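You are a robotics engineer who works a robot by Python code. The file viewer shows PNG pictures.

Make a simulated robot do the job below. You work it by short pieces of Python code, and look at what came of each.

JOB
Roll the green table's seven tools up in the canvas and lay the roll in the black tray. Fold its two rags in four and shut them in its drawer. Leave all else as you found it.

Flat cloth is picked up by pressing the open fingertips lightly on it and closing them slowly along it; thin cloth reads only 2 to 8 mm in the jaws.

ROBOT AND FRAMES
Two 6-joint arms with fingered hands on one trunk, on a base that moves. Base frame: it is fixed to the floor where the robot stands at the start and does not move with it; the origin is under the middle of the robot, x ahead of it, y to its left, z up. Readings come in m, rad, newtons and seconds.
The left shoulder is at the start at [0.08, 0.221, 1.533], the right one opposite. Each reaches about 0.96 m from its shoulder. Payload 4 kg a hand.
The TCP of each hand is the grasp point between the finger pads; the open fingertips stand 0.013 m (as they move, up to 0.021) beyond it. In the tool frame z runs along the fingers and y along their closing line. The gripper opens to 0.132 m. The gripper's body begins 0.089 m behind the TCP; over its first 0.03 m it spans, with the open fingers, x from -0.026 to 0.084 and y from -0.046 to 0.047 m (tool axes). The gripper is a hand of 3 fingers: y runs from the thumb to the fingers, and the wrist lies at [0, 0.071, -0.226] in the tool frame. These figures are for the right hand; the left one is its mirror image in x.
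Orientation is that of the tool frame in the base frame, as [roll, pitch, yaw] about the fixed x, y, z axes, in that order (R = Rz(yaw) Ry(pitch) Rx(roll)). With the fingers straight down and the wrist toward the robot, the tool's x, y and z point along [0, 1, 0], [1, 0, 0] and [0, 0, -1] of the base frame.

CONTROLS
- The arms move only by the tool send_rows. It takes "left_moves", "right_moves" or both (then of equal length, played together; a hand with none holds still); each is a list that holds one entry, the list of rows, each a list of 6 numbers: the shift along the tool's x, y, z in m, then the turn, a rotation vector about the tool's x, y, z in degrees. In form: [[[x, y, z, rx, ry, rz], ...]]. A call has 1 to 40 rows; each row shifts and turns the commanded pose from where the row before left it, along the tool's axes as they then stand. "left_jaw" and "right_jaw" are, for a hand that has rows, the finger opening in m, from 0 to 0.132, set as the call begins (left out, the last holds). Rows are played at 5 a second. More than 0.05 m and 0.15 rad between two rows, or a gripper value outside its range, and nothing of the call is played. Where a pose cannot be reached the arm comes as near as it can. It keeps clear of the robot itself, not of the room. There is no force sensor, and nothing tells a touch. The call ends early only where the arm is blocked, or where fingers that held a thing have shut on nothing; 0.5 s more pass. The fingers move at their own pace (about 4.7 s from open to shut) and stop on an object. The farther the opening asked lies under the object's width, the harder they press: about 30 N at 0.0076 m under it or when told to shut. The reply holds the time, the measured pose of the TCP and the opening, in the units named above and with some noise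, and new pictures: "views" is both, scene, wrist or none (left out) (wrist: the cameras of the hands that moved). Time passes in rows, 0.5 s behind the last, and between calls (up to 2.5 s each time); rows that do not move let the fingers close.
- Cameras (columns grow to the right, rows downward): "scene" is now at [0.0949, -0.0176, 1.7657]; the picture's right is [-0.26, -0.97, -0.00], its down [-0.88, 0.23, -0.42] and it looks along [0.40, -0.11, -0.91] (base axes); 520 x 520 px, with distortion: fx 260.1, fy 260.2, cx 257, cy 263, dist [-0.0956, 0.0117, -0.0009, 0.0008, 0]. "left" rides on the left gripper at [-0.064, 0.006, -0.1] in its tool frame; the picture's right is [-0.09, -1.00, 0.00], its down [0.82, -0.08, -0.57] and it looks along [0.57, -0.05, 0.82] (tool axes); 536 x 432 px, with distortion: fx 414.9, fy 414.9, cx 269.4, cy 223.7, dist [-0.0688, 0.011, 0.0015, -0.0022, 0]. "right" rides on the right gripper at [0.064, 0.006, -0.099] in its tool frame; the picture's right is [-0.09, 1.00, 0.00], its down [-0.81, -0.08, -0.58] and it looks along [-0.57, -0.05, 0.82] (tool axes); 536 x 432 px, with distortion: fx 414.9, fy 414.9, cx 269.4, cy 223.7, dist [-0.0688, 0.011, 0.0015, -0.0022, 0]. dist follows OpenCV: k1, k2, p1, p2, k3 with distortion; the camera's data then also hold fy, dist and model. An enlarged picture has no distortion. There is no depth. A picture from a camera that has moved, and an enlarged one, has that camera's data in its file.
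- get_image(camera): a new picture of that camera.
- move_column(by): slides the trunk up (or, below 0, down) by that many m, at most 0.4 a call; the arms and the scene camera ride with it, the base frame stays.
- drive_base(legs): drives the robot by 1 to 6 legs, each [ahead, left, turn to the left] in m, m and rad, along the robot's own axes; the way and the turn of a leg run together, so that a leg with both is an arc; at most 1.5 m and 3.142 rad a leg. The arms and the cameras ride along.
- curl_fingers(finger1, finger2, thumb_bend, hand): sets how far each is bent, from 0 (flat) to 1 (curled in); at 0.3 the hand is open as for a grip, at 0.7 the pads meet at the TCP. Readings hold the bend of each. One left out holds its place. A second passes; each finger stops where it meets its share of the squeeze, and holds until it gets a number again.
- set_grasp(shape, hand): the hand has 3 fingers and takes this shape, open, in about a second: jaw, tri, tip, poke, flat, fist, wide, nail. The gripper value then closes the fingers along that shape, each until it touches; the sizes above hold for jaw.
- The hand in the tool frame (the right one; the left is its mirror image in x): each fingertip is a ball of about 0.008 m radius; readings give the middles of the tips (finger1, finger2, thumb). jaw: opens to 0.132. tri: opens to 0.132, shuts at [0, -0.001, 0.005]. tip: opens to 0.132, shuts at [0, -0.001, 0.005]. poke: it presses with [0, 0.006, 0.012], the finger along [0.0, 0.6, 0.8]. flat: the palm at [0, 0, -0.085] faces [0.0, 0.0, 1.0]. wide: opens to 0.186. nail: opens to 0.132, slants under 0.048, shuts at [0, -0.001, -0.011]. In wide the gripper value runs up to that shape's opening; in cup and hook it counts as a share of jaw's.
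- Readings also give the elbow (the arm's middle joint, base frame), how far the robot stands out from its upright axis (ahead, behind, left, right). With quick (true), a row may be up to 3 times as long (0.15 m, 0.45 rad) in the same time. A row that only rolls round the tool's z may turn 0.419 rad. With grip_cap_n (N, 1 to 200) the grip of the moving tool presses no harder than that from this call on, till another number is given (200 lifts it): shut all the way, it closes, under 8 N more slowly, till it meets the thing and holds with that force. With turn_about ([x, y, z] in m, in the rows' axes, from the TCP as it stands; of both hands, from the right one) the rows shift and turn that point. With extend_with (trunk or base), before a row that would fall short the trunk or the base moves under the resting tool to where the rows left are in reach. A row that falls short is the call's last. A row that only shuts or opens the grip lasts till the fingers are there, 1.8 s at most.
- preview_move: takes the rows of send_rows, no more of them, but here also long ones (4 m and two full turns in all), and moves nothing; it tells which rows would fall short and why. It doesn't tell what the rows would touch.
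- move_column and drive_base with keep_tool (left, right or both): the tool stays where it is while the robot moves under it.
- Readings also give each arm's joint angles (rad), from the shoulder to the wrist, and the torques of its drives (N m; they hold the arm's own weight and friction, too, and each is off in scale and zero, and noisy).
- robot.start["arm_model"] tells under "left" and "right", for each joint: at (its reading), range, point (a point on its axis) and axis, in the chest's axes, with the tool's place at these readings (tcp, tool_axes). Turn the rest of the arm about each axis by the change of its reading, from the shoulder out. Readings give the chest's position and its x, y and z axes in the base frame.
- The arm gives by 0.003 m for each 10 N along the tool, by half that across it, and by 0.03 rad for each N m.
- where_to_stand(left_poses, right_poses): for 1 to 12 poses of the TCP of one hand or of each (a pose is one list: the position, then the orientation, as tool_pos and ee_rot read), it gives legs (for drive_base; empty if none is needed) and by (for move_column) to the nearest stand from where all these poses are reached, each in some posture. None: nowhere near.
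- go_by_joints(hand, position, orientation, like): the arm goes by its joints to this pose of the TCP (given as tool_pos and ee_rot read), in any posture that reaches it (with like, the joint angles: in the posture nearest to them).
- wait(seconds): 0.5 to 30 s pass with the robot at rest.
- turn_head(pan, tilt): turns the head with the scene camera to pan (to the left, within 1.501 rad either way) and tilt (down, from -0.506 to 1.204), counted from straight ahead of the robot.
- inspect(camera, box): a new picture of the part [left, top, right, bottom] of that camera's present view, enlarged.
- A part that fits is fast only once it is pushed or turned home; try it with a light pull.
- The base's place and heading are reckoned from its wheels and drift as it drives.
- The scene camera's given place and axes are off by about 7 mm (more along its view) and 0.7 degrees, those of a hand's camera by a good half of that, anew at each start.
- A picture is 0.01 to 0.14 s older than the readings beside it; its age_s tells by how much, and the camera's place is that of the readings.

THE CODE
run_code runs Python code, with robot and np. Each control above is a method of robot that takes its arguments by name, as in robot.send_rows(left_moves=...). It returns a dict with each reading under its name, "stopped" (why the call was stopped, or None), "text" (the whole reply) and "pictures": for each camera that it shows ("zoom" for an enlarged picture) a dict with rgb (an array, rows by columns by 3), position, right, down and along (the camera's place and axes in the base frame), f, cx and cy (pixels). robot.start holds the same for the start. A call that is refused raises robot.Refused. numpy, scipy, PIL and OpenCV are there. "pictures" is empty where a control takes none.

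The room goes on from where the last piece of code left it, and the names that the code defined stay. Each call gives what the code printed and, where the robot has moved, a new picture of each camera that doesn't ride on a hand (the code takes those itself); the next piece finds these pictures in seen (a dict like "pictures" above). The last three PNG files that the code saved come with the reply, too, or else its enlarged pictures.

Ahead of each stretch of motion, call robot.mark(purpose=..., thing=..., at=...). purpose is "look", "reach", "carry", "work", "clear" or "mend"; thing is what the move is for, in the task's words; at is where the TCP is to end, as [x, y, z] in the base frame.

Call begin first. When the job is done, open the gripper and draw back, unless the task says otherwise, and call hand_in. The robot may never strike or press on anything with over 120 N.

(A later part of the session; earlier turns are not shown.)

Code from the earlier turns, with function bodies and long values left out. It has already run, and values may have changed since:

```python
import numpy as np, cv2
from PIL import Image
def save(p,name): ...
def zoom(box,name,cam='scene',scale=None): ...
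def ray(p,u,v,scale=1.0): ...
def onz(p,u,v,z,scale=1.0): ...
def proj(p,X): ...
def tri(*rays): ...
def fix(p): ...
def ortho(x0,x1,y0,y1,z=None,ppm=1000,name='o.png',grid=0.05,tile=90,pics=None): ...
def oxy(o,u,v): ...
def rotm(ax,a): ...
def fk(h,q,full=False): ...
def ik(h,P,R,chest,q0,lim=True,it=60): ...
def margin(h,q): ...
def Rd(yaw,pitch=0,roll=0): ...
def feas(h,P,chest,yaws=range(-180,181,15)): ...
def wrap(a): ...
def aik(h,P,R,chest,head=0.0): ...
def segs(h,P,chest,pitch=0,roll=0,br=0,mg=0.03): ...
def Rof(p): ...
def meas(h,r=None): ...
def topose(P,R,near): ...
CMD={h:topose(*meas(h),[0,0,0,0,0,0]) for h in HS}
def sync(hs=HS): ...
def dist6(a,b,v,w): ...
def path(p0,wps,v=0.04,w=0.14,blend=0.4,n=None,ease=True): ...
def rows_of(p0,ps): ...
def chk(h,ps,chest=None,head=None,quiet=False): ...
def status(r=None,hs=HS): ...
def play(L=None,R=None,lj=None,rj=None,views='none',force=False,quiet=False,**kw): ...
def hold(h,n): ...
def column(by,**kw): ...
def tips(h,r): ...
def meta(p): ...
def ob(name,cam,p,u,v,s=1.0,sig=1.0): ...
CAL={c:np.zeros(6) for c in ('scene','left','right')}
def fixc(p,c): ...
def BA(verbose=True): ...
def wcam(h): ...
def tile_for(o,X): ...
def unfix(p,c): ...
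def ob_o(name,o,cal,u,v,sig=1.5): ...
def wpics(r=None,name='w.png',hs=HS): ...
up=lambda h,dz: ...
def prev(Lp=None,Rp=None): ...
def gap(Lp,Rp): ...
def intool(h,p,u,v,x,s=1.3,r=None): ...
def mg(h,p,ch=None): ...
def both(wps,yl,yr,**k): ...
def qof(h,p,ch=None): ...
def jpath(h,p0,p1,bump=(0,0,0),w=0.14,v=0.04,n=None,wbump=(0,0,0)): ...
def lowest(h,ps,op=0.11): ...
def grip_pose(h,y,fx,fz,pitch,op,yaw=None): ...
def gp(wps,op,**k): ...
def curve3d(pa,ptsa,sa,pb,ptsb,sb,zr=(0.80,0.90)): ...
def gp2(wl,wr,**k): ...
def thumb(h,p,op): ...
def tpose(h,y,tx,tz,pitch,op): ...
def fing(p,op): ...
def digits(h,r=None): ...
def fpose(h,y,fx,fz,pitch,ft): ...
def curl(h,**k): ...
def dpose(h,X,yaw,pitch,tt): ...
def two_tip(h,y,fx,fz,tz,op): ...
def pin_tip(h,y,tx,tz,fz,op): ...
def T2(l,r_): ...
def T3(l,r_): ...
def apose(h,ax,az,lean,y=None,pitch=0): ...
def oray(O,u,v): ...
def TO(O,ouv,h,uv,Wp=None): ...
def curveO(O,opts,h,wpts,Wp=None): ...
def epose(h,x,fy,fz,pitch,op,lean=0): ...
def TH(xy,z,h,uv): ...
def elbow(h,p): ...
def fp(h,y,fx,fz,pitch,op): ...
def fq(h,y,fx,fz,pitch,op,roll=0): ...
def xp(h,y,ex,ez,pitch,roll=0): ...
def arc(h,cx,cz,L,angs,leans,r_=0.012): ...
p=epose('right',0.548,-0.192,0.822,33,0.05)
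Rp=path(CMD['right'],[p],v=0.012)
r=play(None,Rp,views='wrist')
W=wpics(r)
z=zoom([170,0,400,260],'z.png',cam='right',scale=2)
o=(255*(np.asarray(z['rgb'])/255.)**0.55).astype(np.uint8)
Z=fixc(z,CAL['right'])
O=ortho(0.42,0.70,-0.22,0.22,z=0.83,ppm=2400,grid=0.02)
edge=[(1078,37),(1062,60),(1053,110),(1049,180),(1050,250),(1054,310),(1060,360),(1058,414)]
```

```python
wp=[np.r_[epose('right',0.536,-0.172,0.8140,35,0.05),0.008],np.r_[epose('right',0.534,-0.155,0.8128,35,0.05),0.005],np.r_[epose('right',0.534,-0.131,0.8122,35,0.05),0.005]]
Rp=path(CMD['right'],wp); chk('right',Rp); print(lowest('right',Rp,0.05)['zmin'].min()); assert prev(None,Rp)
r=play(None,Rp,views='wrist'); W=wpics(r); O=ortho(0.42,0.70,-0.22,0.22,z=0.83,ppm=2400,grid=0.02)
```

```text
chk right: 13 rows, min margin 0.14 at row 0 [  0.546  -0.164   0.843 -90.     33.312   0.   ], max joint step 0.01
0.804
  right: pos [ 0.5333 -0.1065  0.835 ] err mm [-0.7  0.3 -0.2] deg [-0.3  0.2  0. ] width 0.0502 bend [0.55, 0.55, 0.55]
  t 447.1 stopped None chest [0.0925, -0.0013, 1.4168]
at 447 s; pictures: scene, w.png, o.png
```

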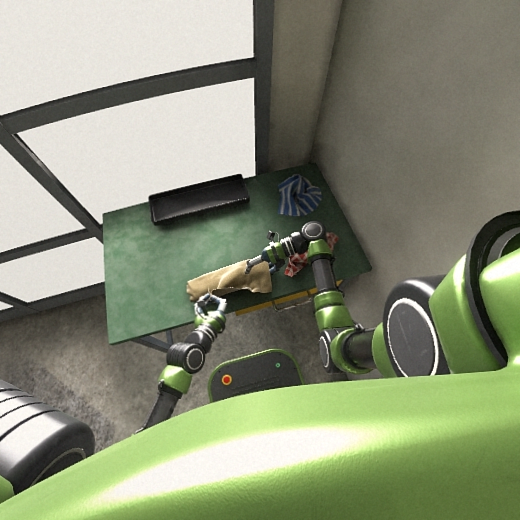

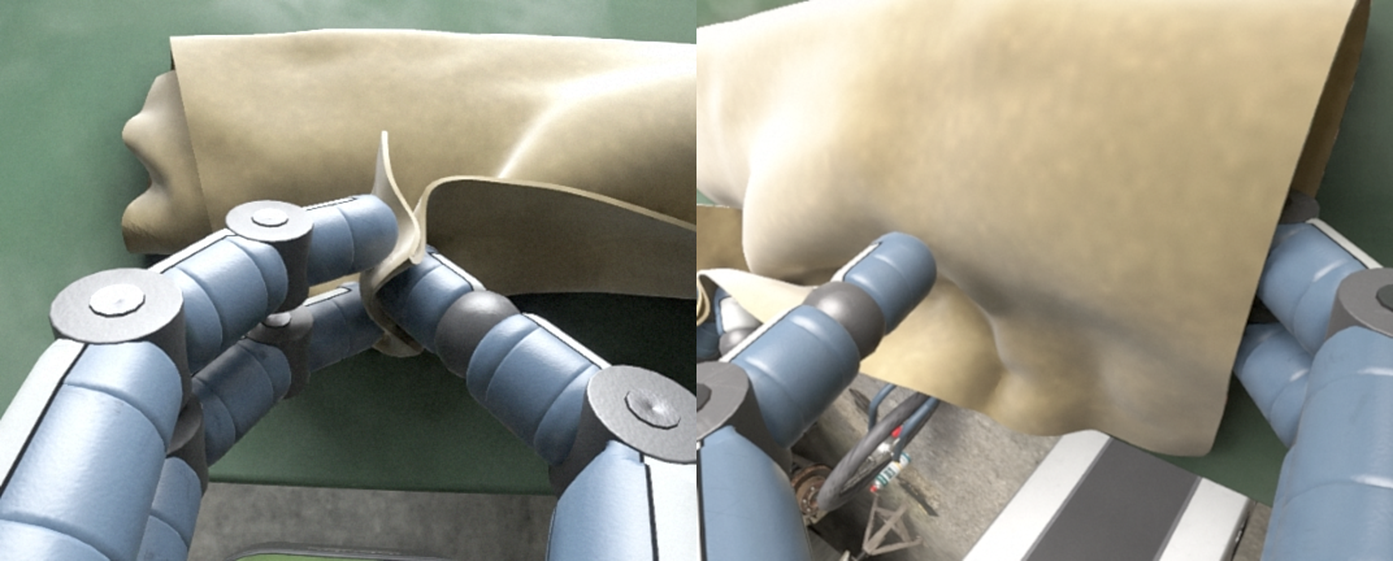

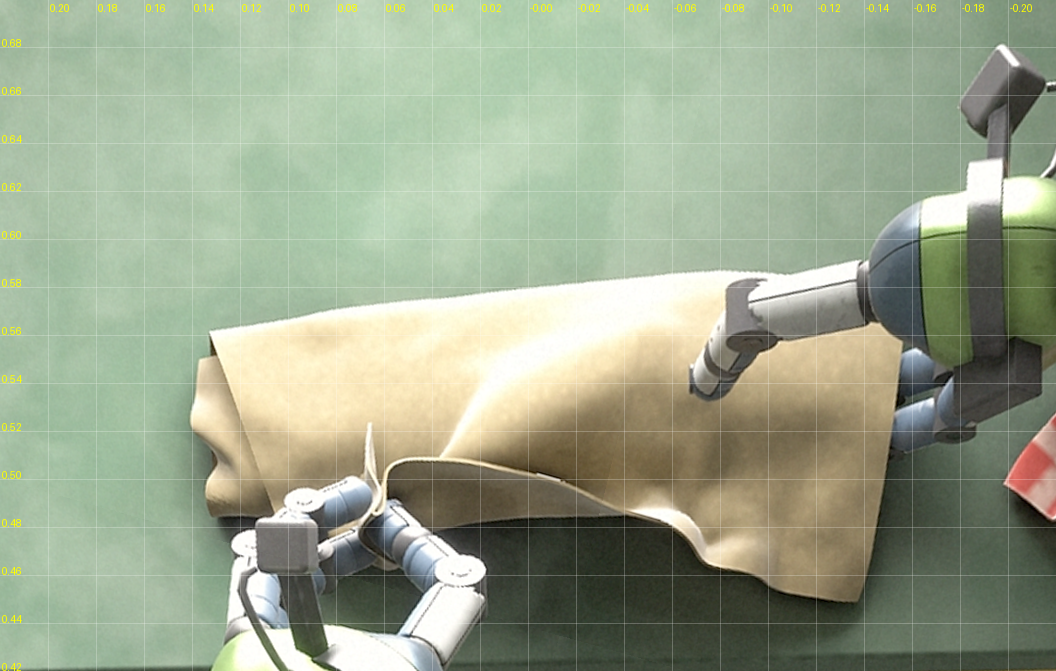

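```python
Rp=path(CMD['right'],[(0.541,-0.1255,0.8305,-90,31,0)],n=9,ease=False); Rp=[CMD['right'].copy()]+Rp+[Rp[-1]]*2
assert prev(None,Rp)
r=play(None,Rp,rj=0,grip_cap_n=20,views='wrist'); W=wpics(r); O=ortho(0.42,0.70,-0.22,0.22,z=0.83,ppm=2400,grid=0.02)
z=zoom([150,70,380,300],'z.png',cam='right',scale=2)
o=(255*(np.asarray(z['rgb'])/255.)**0.6).astype(np.uint8); Image.fromarray(o).resize((o.shape[1]*2,o.shape[0]*2),Image.LANCZOS).save('z.png')
```

```text
right: pos [ 0.5396 -0.1227  0.8319] err mm [-1.4  2.8  1.4] deg [ 0.3 -0.2  0.1] width 0.0 bend [0.7, 0.67, 0.7]
  t 452.5 stopped None chest [0.092, -0.0005, 1.4168]
at 454 s; pictures: scene, w.png, o.png, z.png
```

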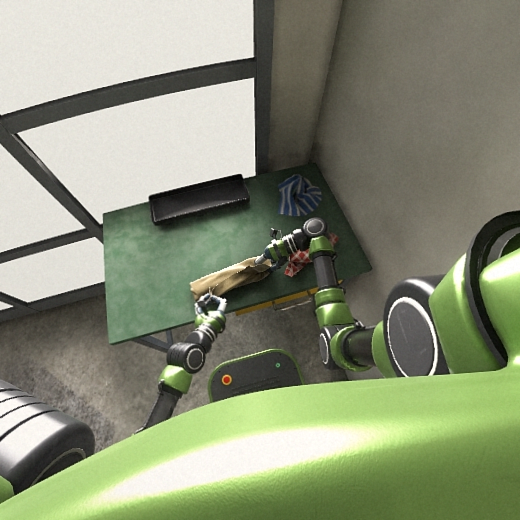

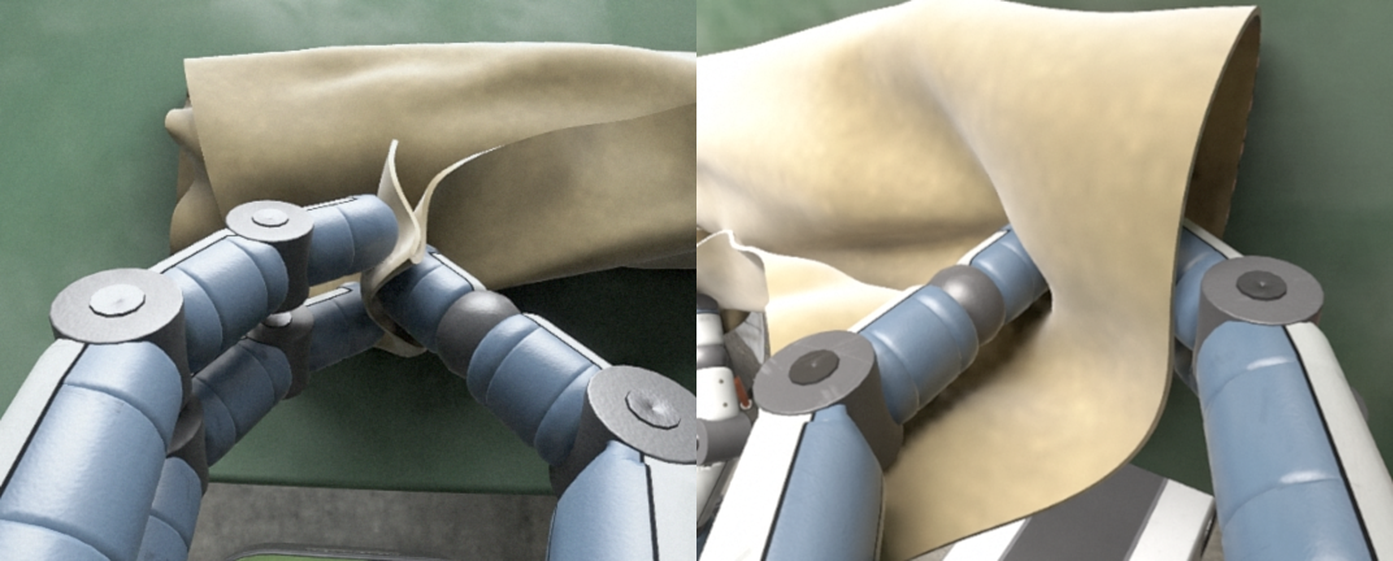

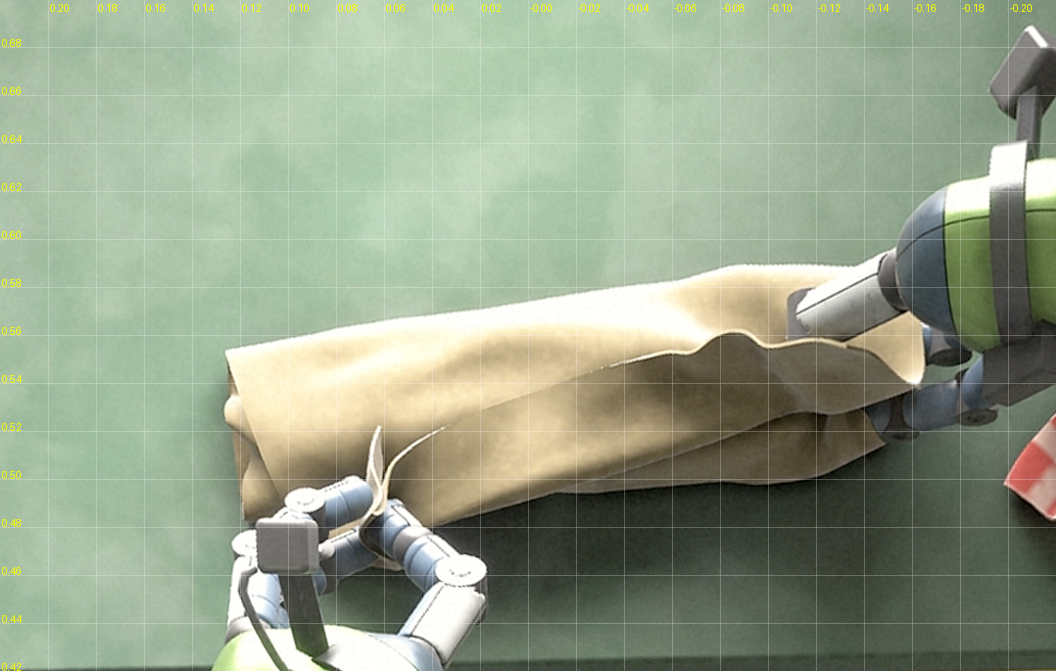

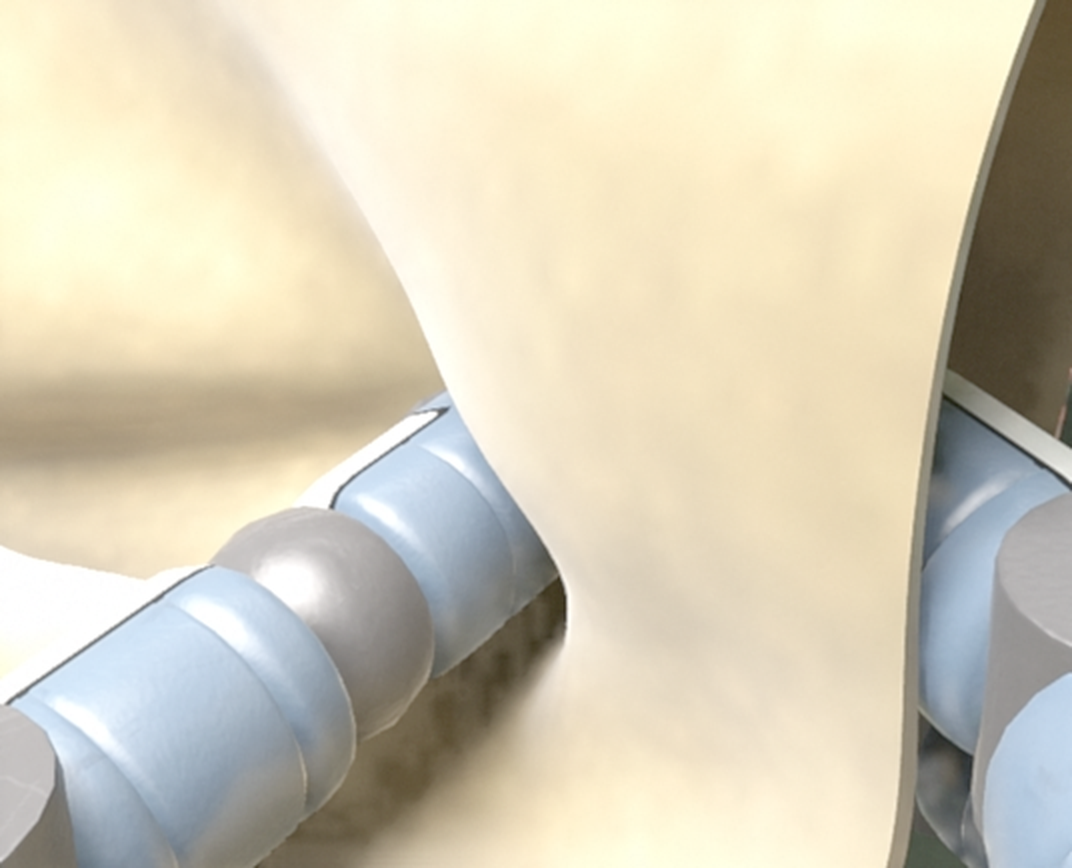

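```python
robot.mark(purpose='reach',thing='roll',at=[0.52,0.11,0.832])
r=play([CMD['left']+[0,-0.003,0,0,0,0],CMD['left']+[0,-0.006,0,0,0,0],CMD['left']+[-0.002,-0.007,0,0,0,0]],None,lj=0.03,quiet=True)
if r['stopped']: sync(['left'])
p=epose('left',0.522,0.168,0.822,33,0.05)
Lp=path(CMD['left'],[(0.450,0.072,0.856,90,0,-50,0.01),(0.445,0.115,0.885,90,8,-35),(0.49,0.16,0.885,90,22,-12),np.r_[p,0.018]],v=0.025)
print(len(Lp)); chk('left',Lp); assert prev(Lp,None)
r=play(Lp,None,lj=0.05,views='wrist'); W=wpics(r); O=ortho(0.42,0.70,-0.22,0.22,z=0.83,ppm=2400,grid=0.02); status()
z=zoom([136,0,366,260],'z.png',cam='left',scale=2)
o=(255*(np.asarray(z['rgb'])/255.)**0.55).astype(np.uint8); Image.fromarray(o).resize((o.shape[1]*2,o.shape[0]*2),Image.LANCZOS).save('z.png'); Z=fixc(z,CAL['left'])
```

```text
12
  chk left: 12 rows, min margin 0.17 at row 11 [ 0.522  0.143  0.844 90.    33.     0.   ], max joint step 0.31
  left: pos [0.5216 0.1428 0.8438] err mm [-0.4 -0.2 -0.4] deg [0.  0.2 0. ] width 0.0499 bend [0.55, 0.55, 0.55]
  t 458.4 stopped None chest [0.0933, -0.0005, 1.4168]
  left: pos [0.5216 0.1428 0.8438] err mm [-0.4 -0.2 -0.4] deg [0.  0.2 0. ] width 0.0499 bend [0.55, 0.55, 0.55]
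  right: pos [ 0.5405 -0.1242  0.8317] err mm [-0.5  1.3  1.2] deg [ 0.1 -0.2  0.1] width 0.0 bend [0.7, 0.67, 0.7]
  t 458.4 stopped None chest [0.0933, -0.0005, 1.4168]
at 459 s; pictures: scene, w.png, o.png, z.png
```

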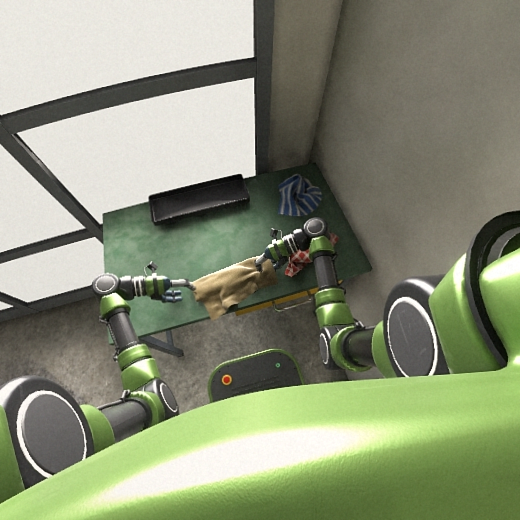

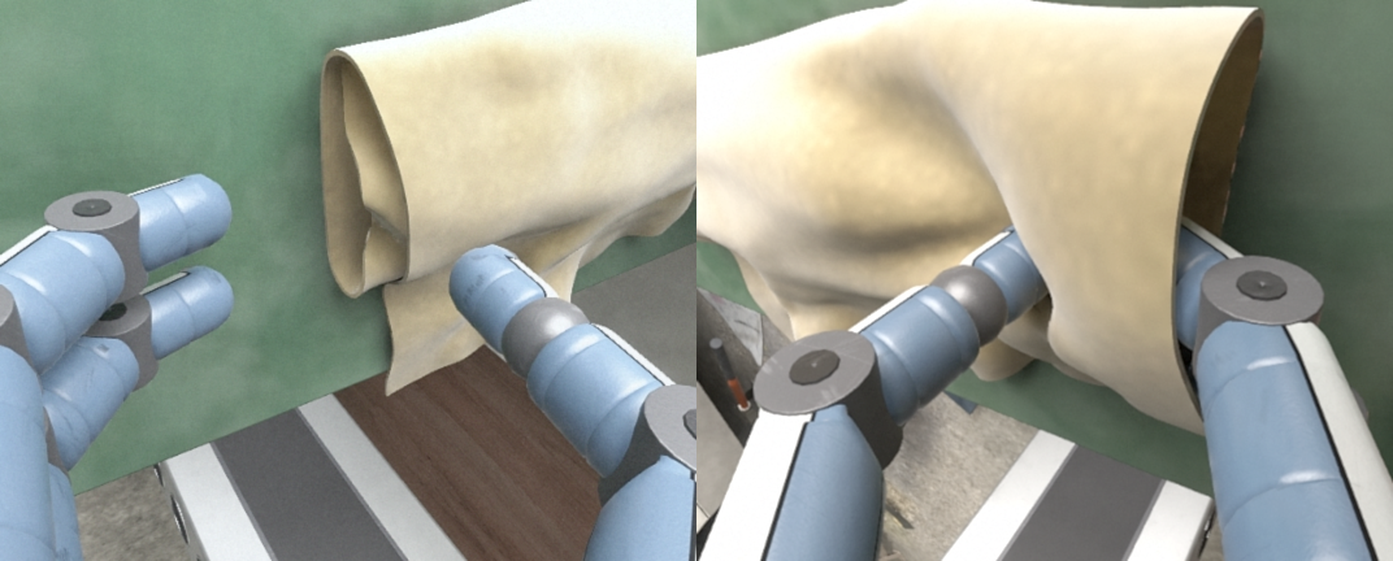

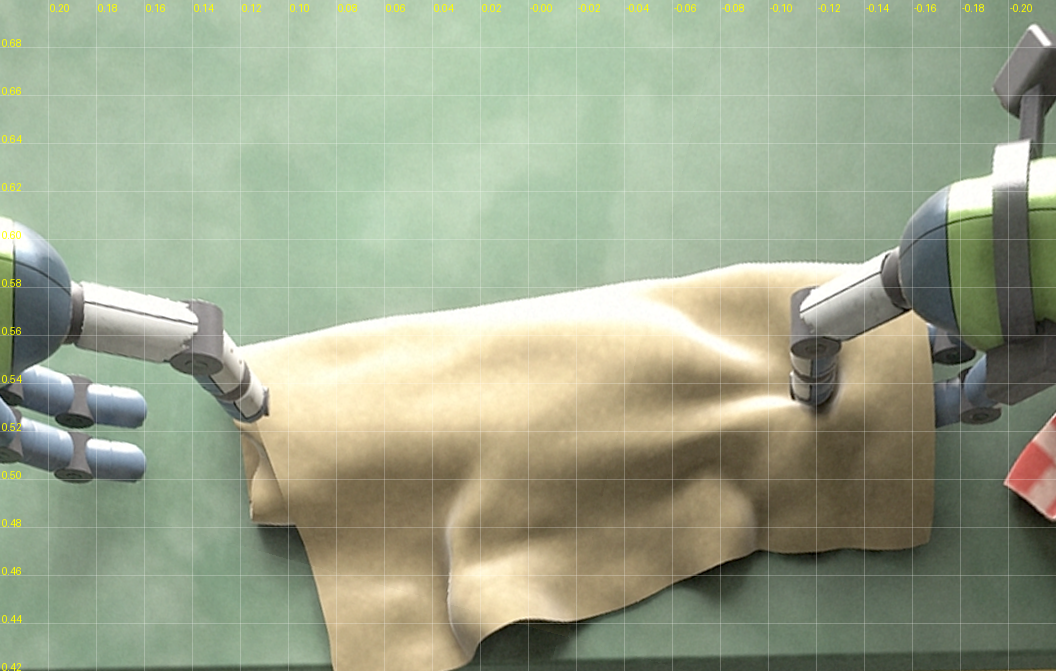

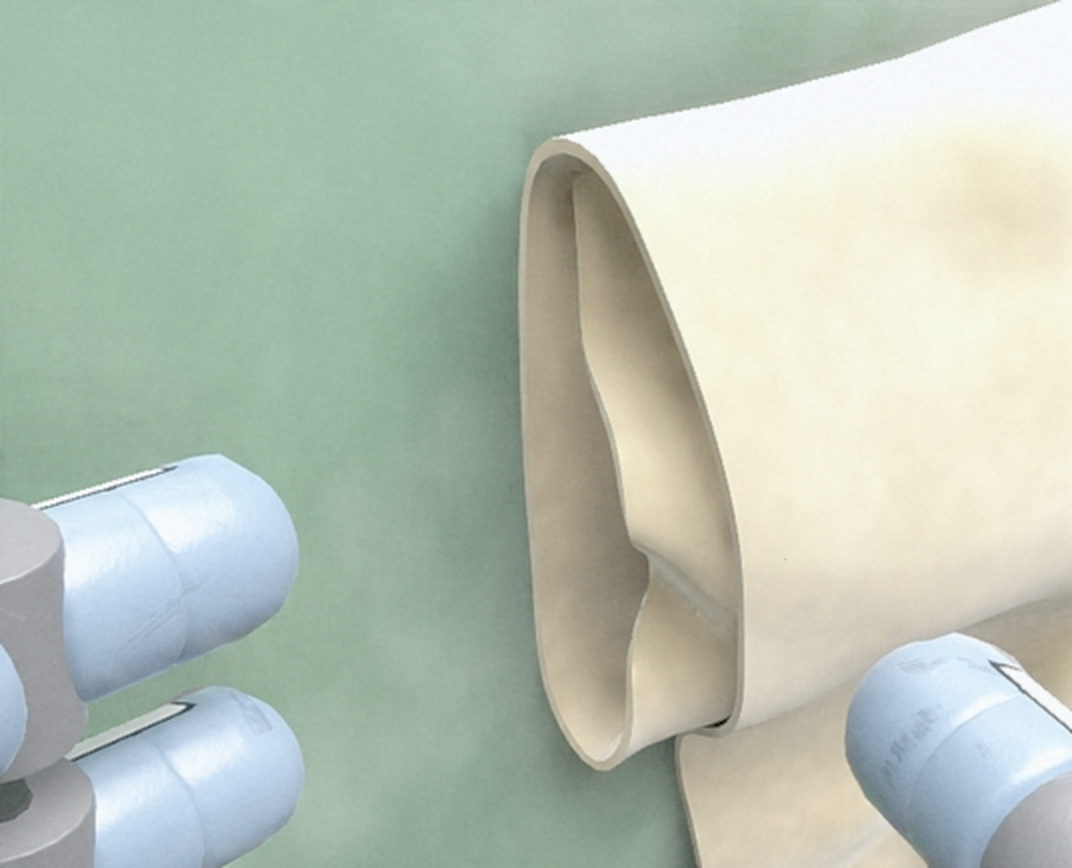

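```python
print('bottom',[np.round(onz(Z,u,v,0.8025,2)[:2],3).tolist() for u,v in [(524,200),(520,300),(524,450),(535,620),(560,720),(600,768)]])
pts=[(575,175),(580,330),(612,450),(632,540),(650,570),(632,660)]
for z_ in (0.808,0.815,0.822): print('inner',z_,[np.round(onz(Z,u,v,z_,2)[:2],3).tolist() for u,v in pts])
pts=[(590,150),(650,260),(700,400),(735,540),(742,680)]
for z_ in (0.822,0.83): print('outer',z_,[np.round(onz(Z,u,v,z_,2)[:2],3).tolist() for u,v in pts])
edge=[(352,52),(378,110),(398,170),(408,230),(408,275),(386,290),(392,350),(388,395)]
print(curveO(O,[(270,440),(284,490),(297,525),(312,570),(330,660)],'left',edge))
O2=ortho(0.46,0.58,0.06,0.16,z=0.815,ppm=7000,grid=0.01,tile=50,name='o2.png')
```

```text
bottom [[0.555, 0.127], [0.545, 0.126], [0.528, 0.125], [0.505, 0.121], [0.488, 0.116], [0.478, 0.108]]
inner 0.808 [[0.559, 0.124], [0.543, 0.122], [0.529, 0.116], [0.517, 0.112], [0.512, 0.108], [0.499, 0.109]]
inner 0.815 [[0.561, 0.129], [0.546, 0.127], [0.532, 0.121], [0.521, 0.117], [0.517, 0.114], [0.504, 0.115]]
inner 0.822 [[0.562, 0.134], [0.549, 0.132], [0.536, 0.126], [0.525, 0.122], [0.521, 0.12], [0.51, 0.12]]
outer 0.822 [[0.564, 0.132], [0.555, 0.124], [0.54, 0.116], [0.523, 0.108], [0.503, 0.103]]
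outer 0.83 [[0.566, 0.138], [0.557, 0.13], [0.544, 0.123], [0.528, 0.115], [0.509, 0.111]]
[[0.5192 0.1085 0.8235 0.7373]
 [0.4986 0.1027 0.8225 0.339 ]
 [0.4874 0.0986 0.8125 0.6247]
 [0.4708 0.0932 0.805  0.6559]
 [0.4321 0.0855 0.805  0.4515]]
at 459 s; pictures: o2.png
```

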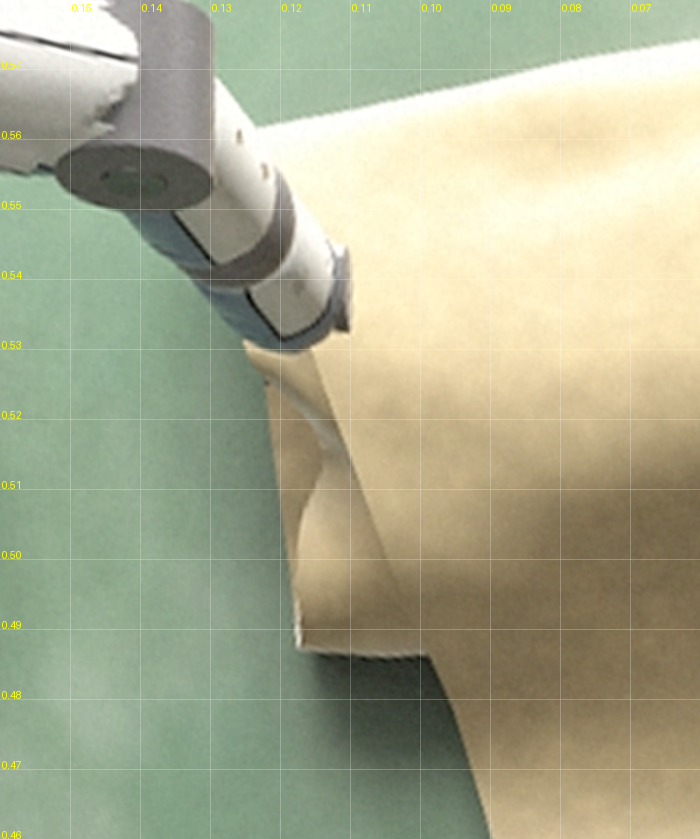

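```python
wp=[np.r_[epose('left',0.518,0.145,0.8130,36,0.05),0.008],np.r_[epose('left',0.5175,0.127,0.8118,36,0.05),0.005],np.r_[epose('left',0.5175,0.108,0.8115,36,0.05),0.004]]
Lp=path(CMD['left'],wp); chk('left',Lp); print(lowest('left',Lp,0.05)['zmin'].min()); assert prev(Lp,None)
r=play(Lp,None,views='wrist'); W=wpics(r); O=ortho(0.42,0.70,-0.22,0.22,z=0.83,ppm=2400,grid=0.02)
```

```text
chk left: 13 rows, min margin 0.18 at row 0 [ 0.521  0.14   0.843 90.    33.478  0.   ], max joint step 0.01
0.804
  left: pos [0.5176 0.0843 0.8349] err mm [ 0.1  0.1 -0. ] deg [-0.   0.2  0. ] width 0.0499 bend [0.55, 0.55, 0.55]
  t 462.1 stopped None chest [0.0931, -0.0008, 1.4168]
at 463 s; pictures: scene, w.png, o.png
```

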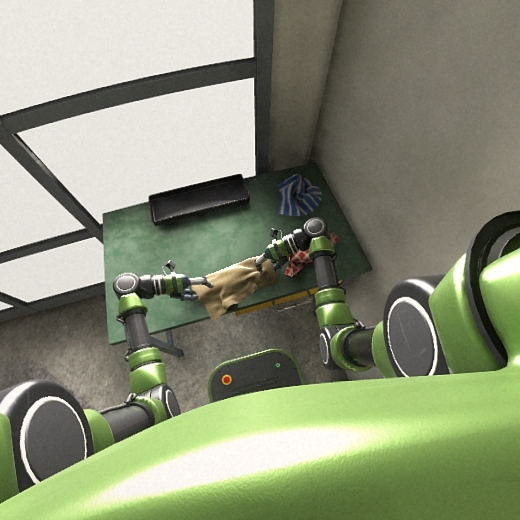

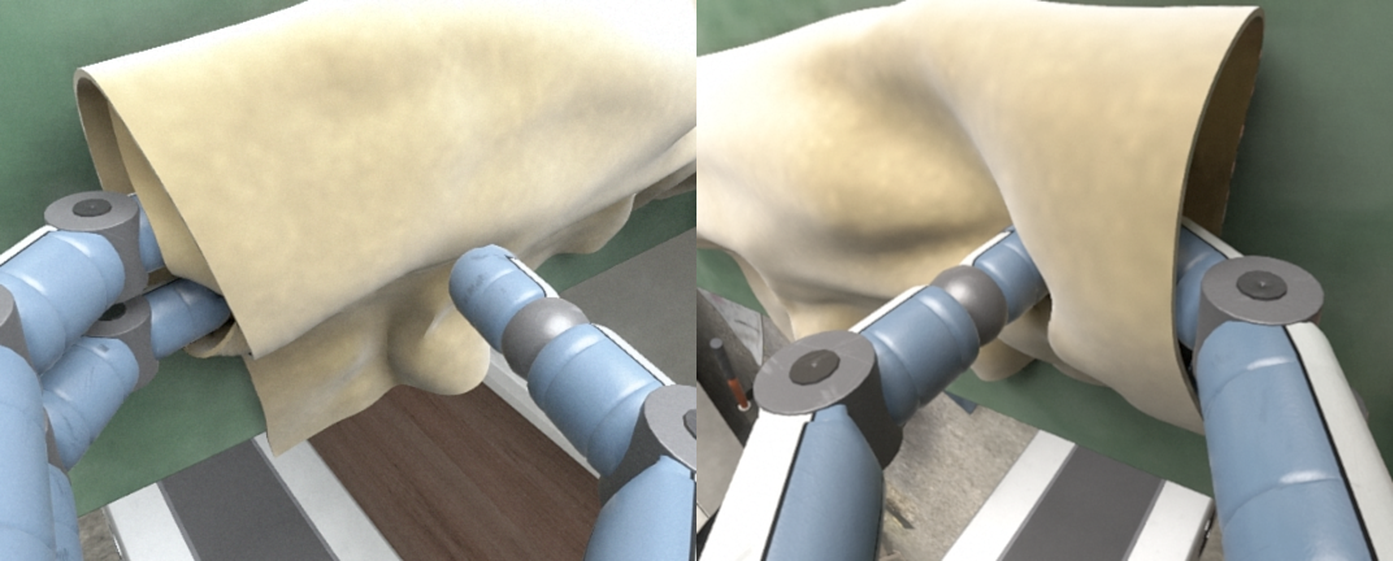

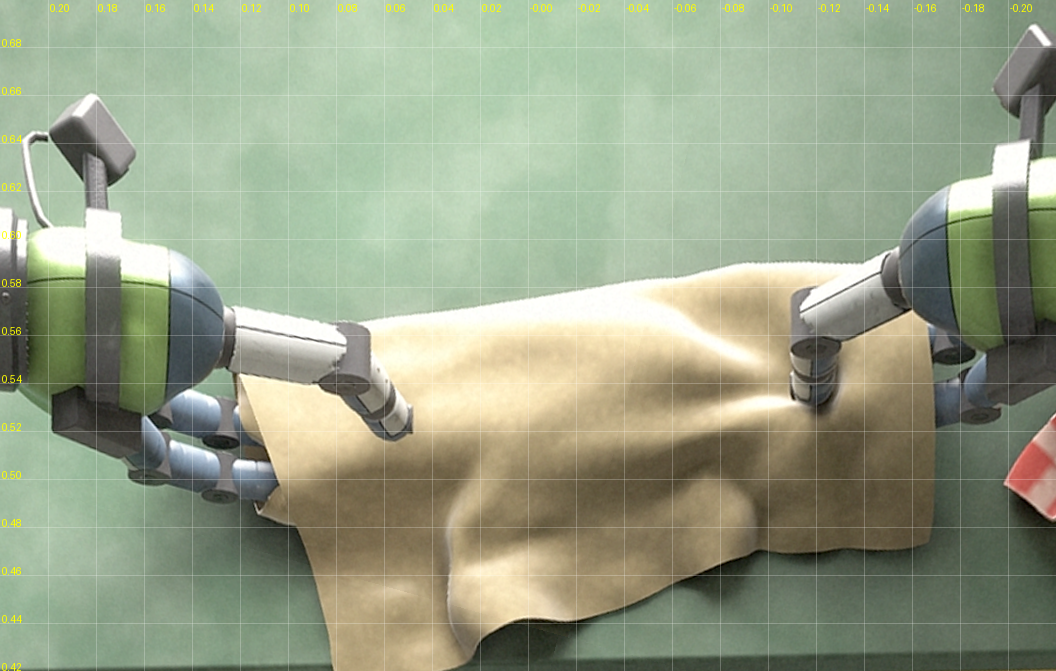

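```python
z=zoom([90,150,240,300],'z.png',cam='left',scale=2)
o=(255*(np.asarray(z['rgb'])/255.)**0.55).astype(np.uint8); Image.fromarray(o).resize((o.shape[1]*2,o.shape[0]*2),Image.LANCZOS).save('z.png')
O2=ortho(0.46,0.58,0.06,0.16,z=0.815,ppm=7000,grid=0.01,tile=50,name='o2.png')
```

```text
at 467 s; pictures: z.png, o2.png
```

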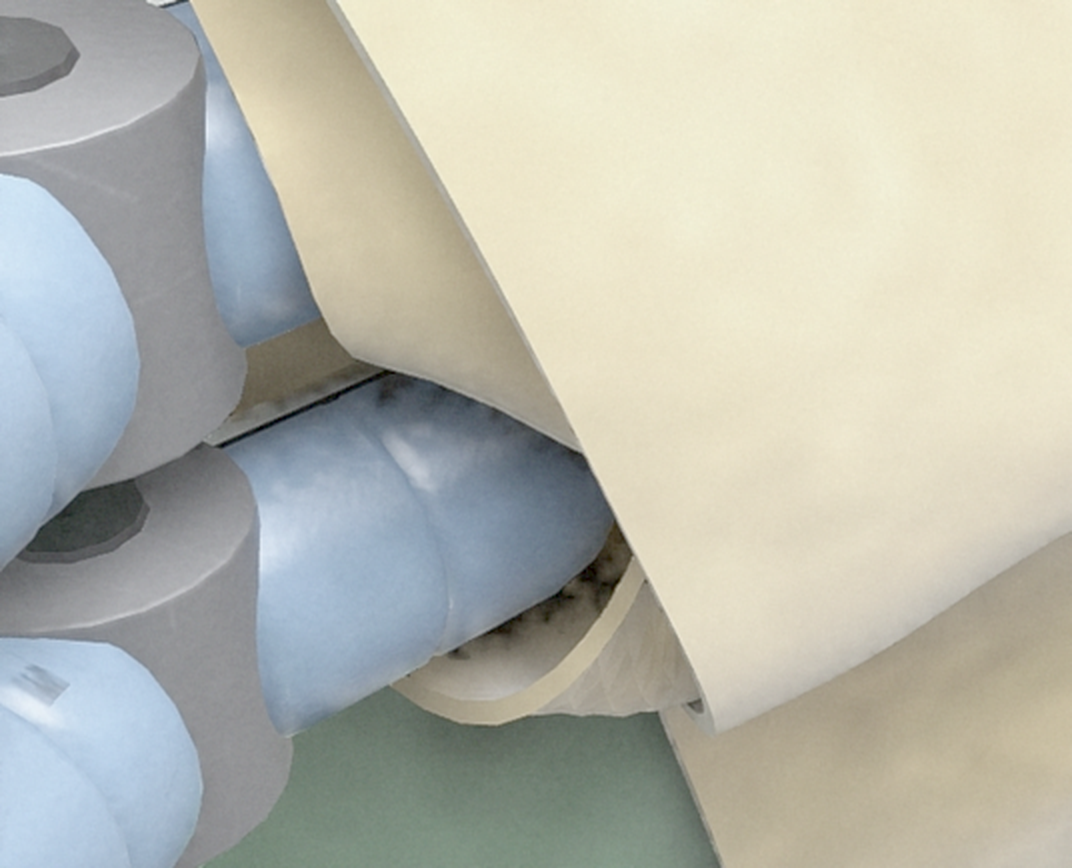

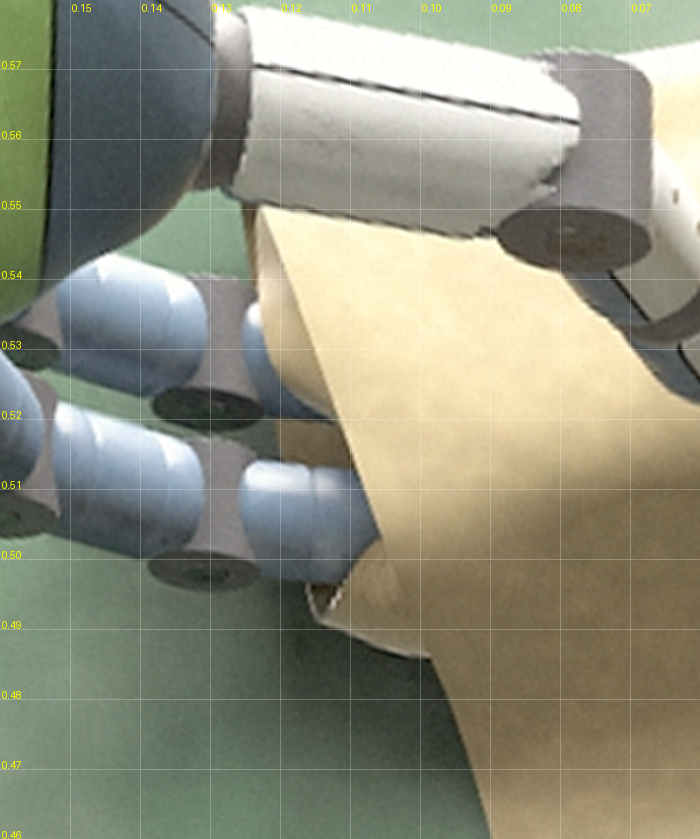

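```python
wp=[np.r_[epose('left',0.524,0.114,0.8125,36,0.05),0.004],np.r_[epose('left',0.530,0.112,0.8118,36,0.05),0.004],np.r_[epose('left',0.530,0.096,0.8115,36,0.05),0.004]]
Lp=path(CMD['left'],wp); assert prev(Lp,None)
r=play(Lp,None,views='wrist'); W=wpics(r)
z=zoom([70,120,260,310],'z.png',cam='left',scale=2)
o=(255*(np.asarray(z['rgb'])/255.)**0.55).astype(np.uint8); Image.fromarray(o).resize((o.shape[1]*2,o.shape[0]*2),Image.LANCZOS).save('z.png')
O2=ortho(0.46,0.58,0.06,0.16,z=0.815,ppm=7000,grid=0.01,tile=50,name='o2.png')
```

```text
left: pos [0.53   0.0717 0.8353] err mm [ 0.  -0.5  0.4] deg [-0.   0.2  0. ] width 0.0499 bend [0.55, 0.55, 0.55]
  t 469.3 stopped None chest [0.0931, -0.0008, 1.4168]
at 471 s; pictures: scene, w.png, z.png, o2.png
```

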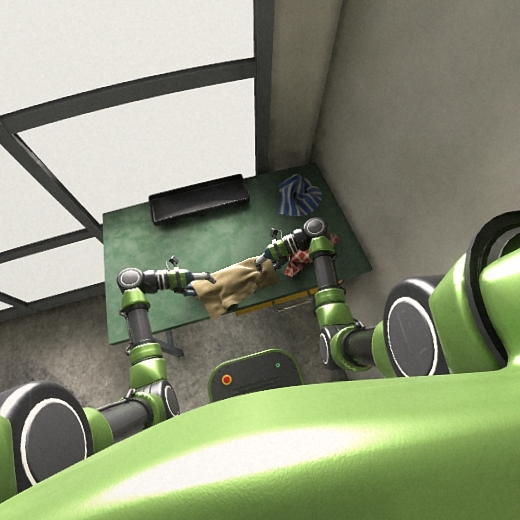

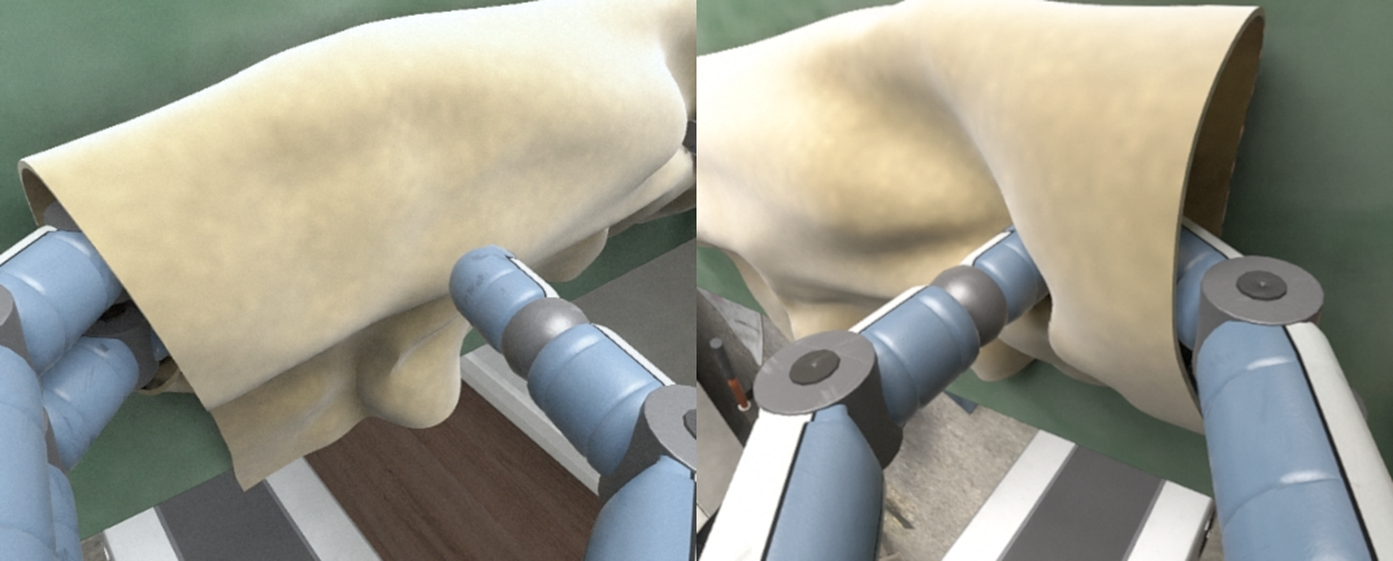

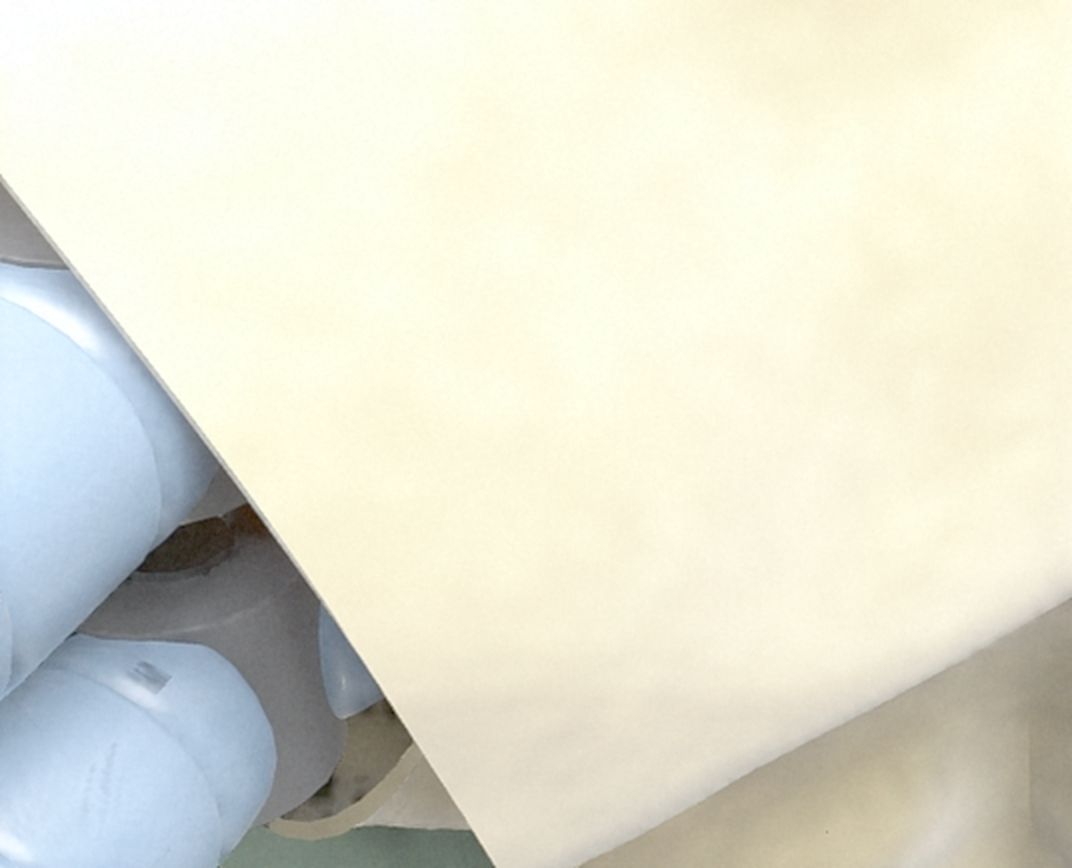

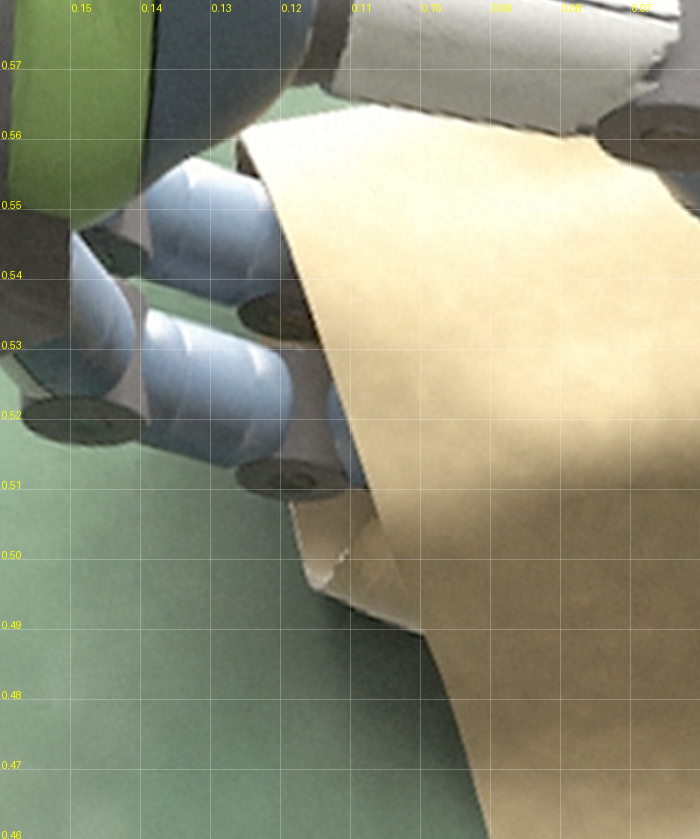

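```python
Lp=path(CMD['left'],[(0.529,0.0885,0.8295,90,32,0)],n=9,ease=False); Lp=[CMD['left'].copy()]+Lp+[Lp[-1]]*2
assert prev(Lp,None)
r=play(Lp,None,lj=0,grip_cap_n=25,views='wrist'); W=wpics(r); status(); O=ortho(0.42,0.70,-0.22,0.22,z=0.83,ppm=2400,grid=0.02)
O2=ortho(0.46,0.58,0.06,0.16,z=0.815,ppm=7000,grid=0.01,tile=50,name='o2.png')
```

```text
left: pos [0.5303 0.0869 0.8314] err mm [ 1.3 -1.6  1.9] deg [-0.6 -0.   0.2] width 0.0 bend [0.69, 0.71, 0.7]
  t 476.2 stopped None chest [0.0932, -0.001, 1.4167]
  left: pos [0.5303 0.0869 0.8314] err mm [ 1.3 -1.6  1.9] deg [-0.6 -0.   0.2] width 0.0 bend [0.69, 0.71, 0.7]
  right: pos [ 0.5406 -0.1231  0.8317] err mm [-0.4  2.4  1.2] deg [ 0.3 -0.2  0.2] width 0.0 bend [0.7, 0.67, 0.7]
  t 476.2 stopped None chest [0.0932, -0.001, 1.4167]
at 478 s; pictures: scene, w.png, o.png, o2.png
```

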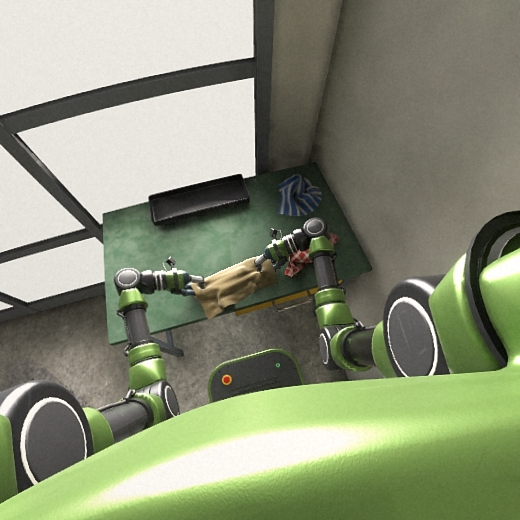

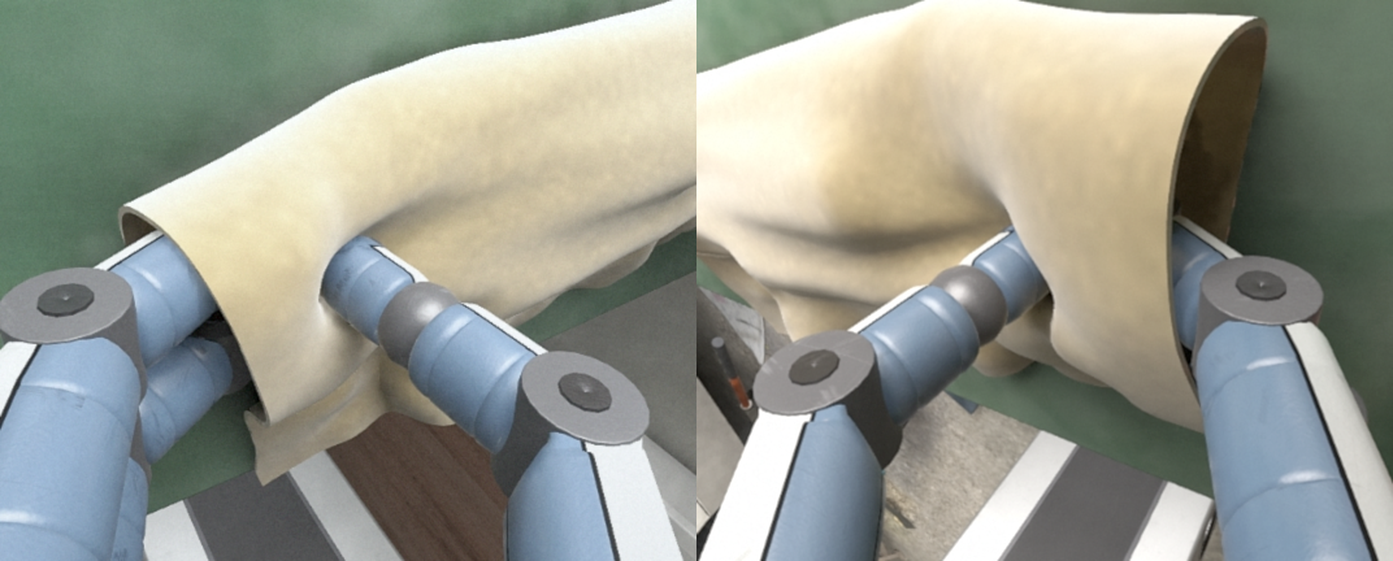

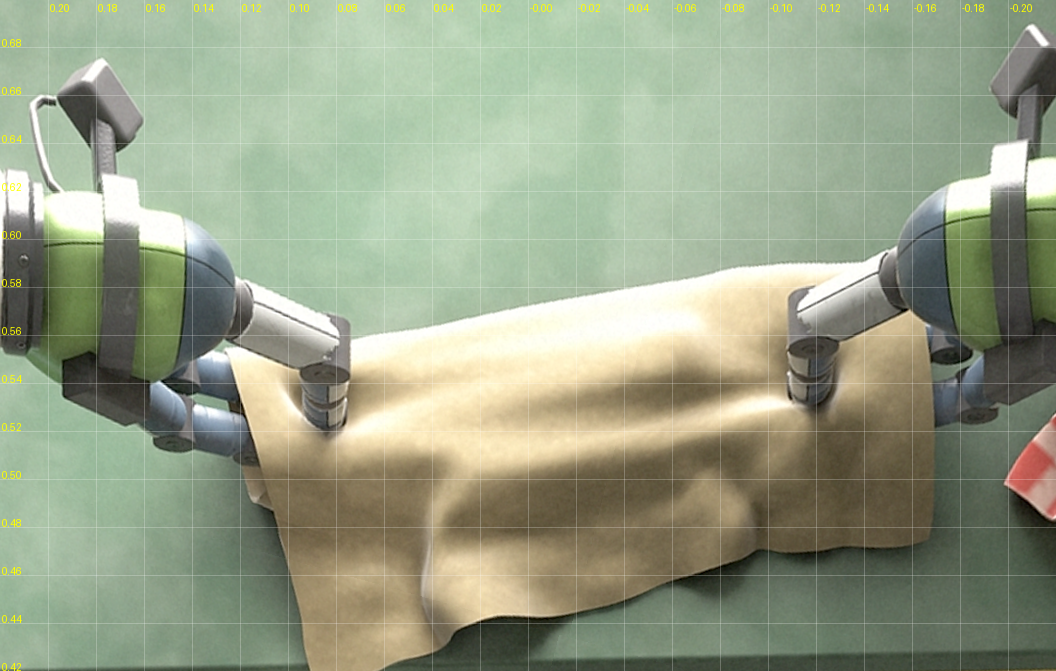

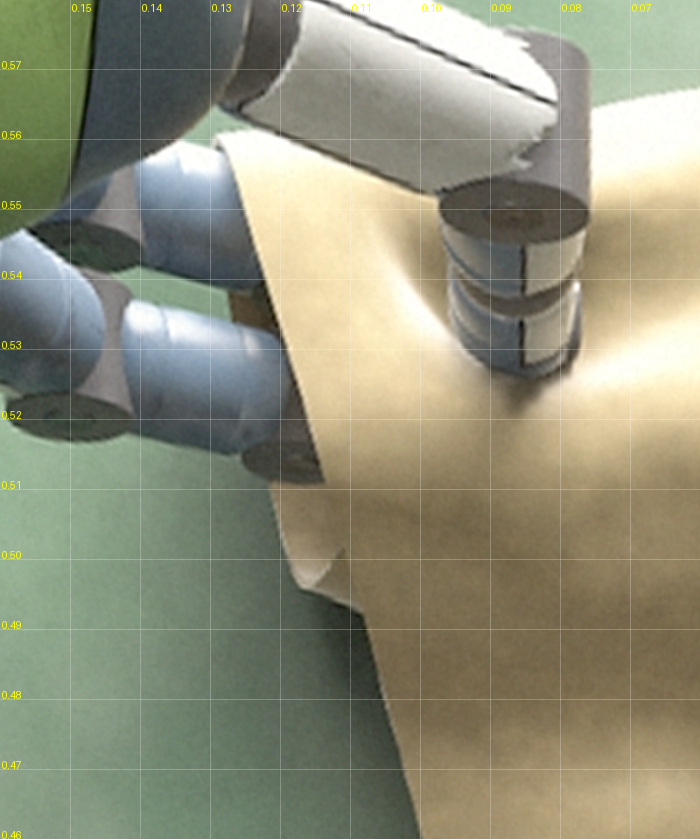

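```python
robot.mark(purpose='carry',thing='roll',at=[0.90,0.135,0.85])
Lp=path(CMD['left'],[CMD['left']+[0.010,-0.004,0.016,0,-1,0],CMD['left']+[0.026,-0.005,0.033,0,-2,0]],v=0.006)
Rp=path(CMD['right'],[CMD['right']+[0.006,0.004,0.016,0,-1,0],CMD['right']+[0.018,0.005,0.036,0,-1,0]],v=0.006,n=len(Lp))
assert prev(Lp,Rp)
r=play(Lp,Rp,lj=0,rj=0,grip_cap_n=35,views='wrist'); W=wpics(r); O=ortho(0.42,0.70,-0.22,0.22,z=0.83,ppm=2400,grid=0.02)
```

```text
left: pos [0.5555 0.0828 0.8624] err mm [ 0.5 -0.7 -0.1] deg [0.  0.3 0.1] width 0.0 bend [0.69, 0.7, 0.71]
  right: pos [ 0.5584 -0.1194  0.8661] err mm [-0.6  1.1 -0.4] deg [ 0.2 -0.2  0.2] width 0.0 bend [0.7, 0.7, 0.7]
  t 480.2 stopped None chest [0.0945, -0.0013, 1.4167]
at 480 s; pictures: scene, w.png, o.png
```

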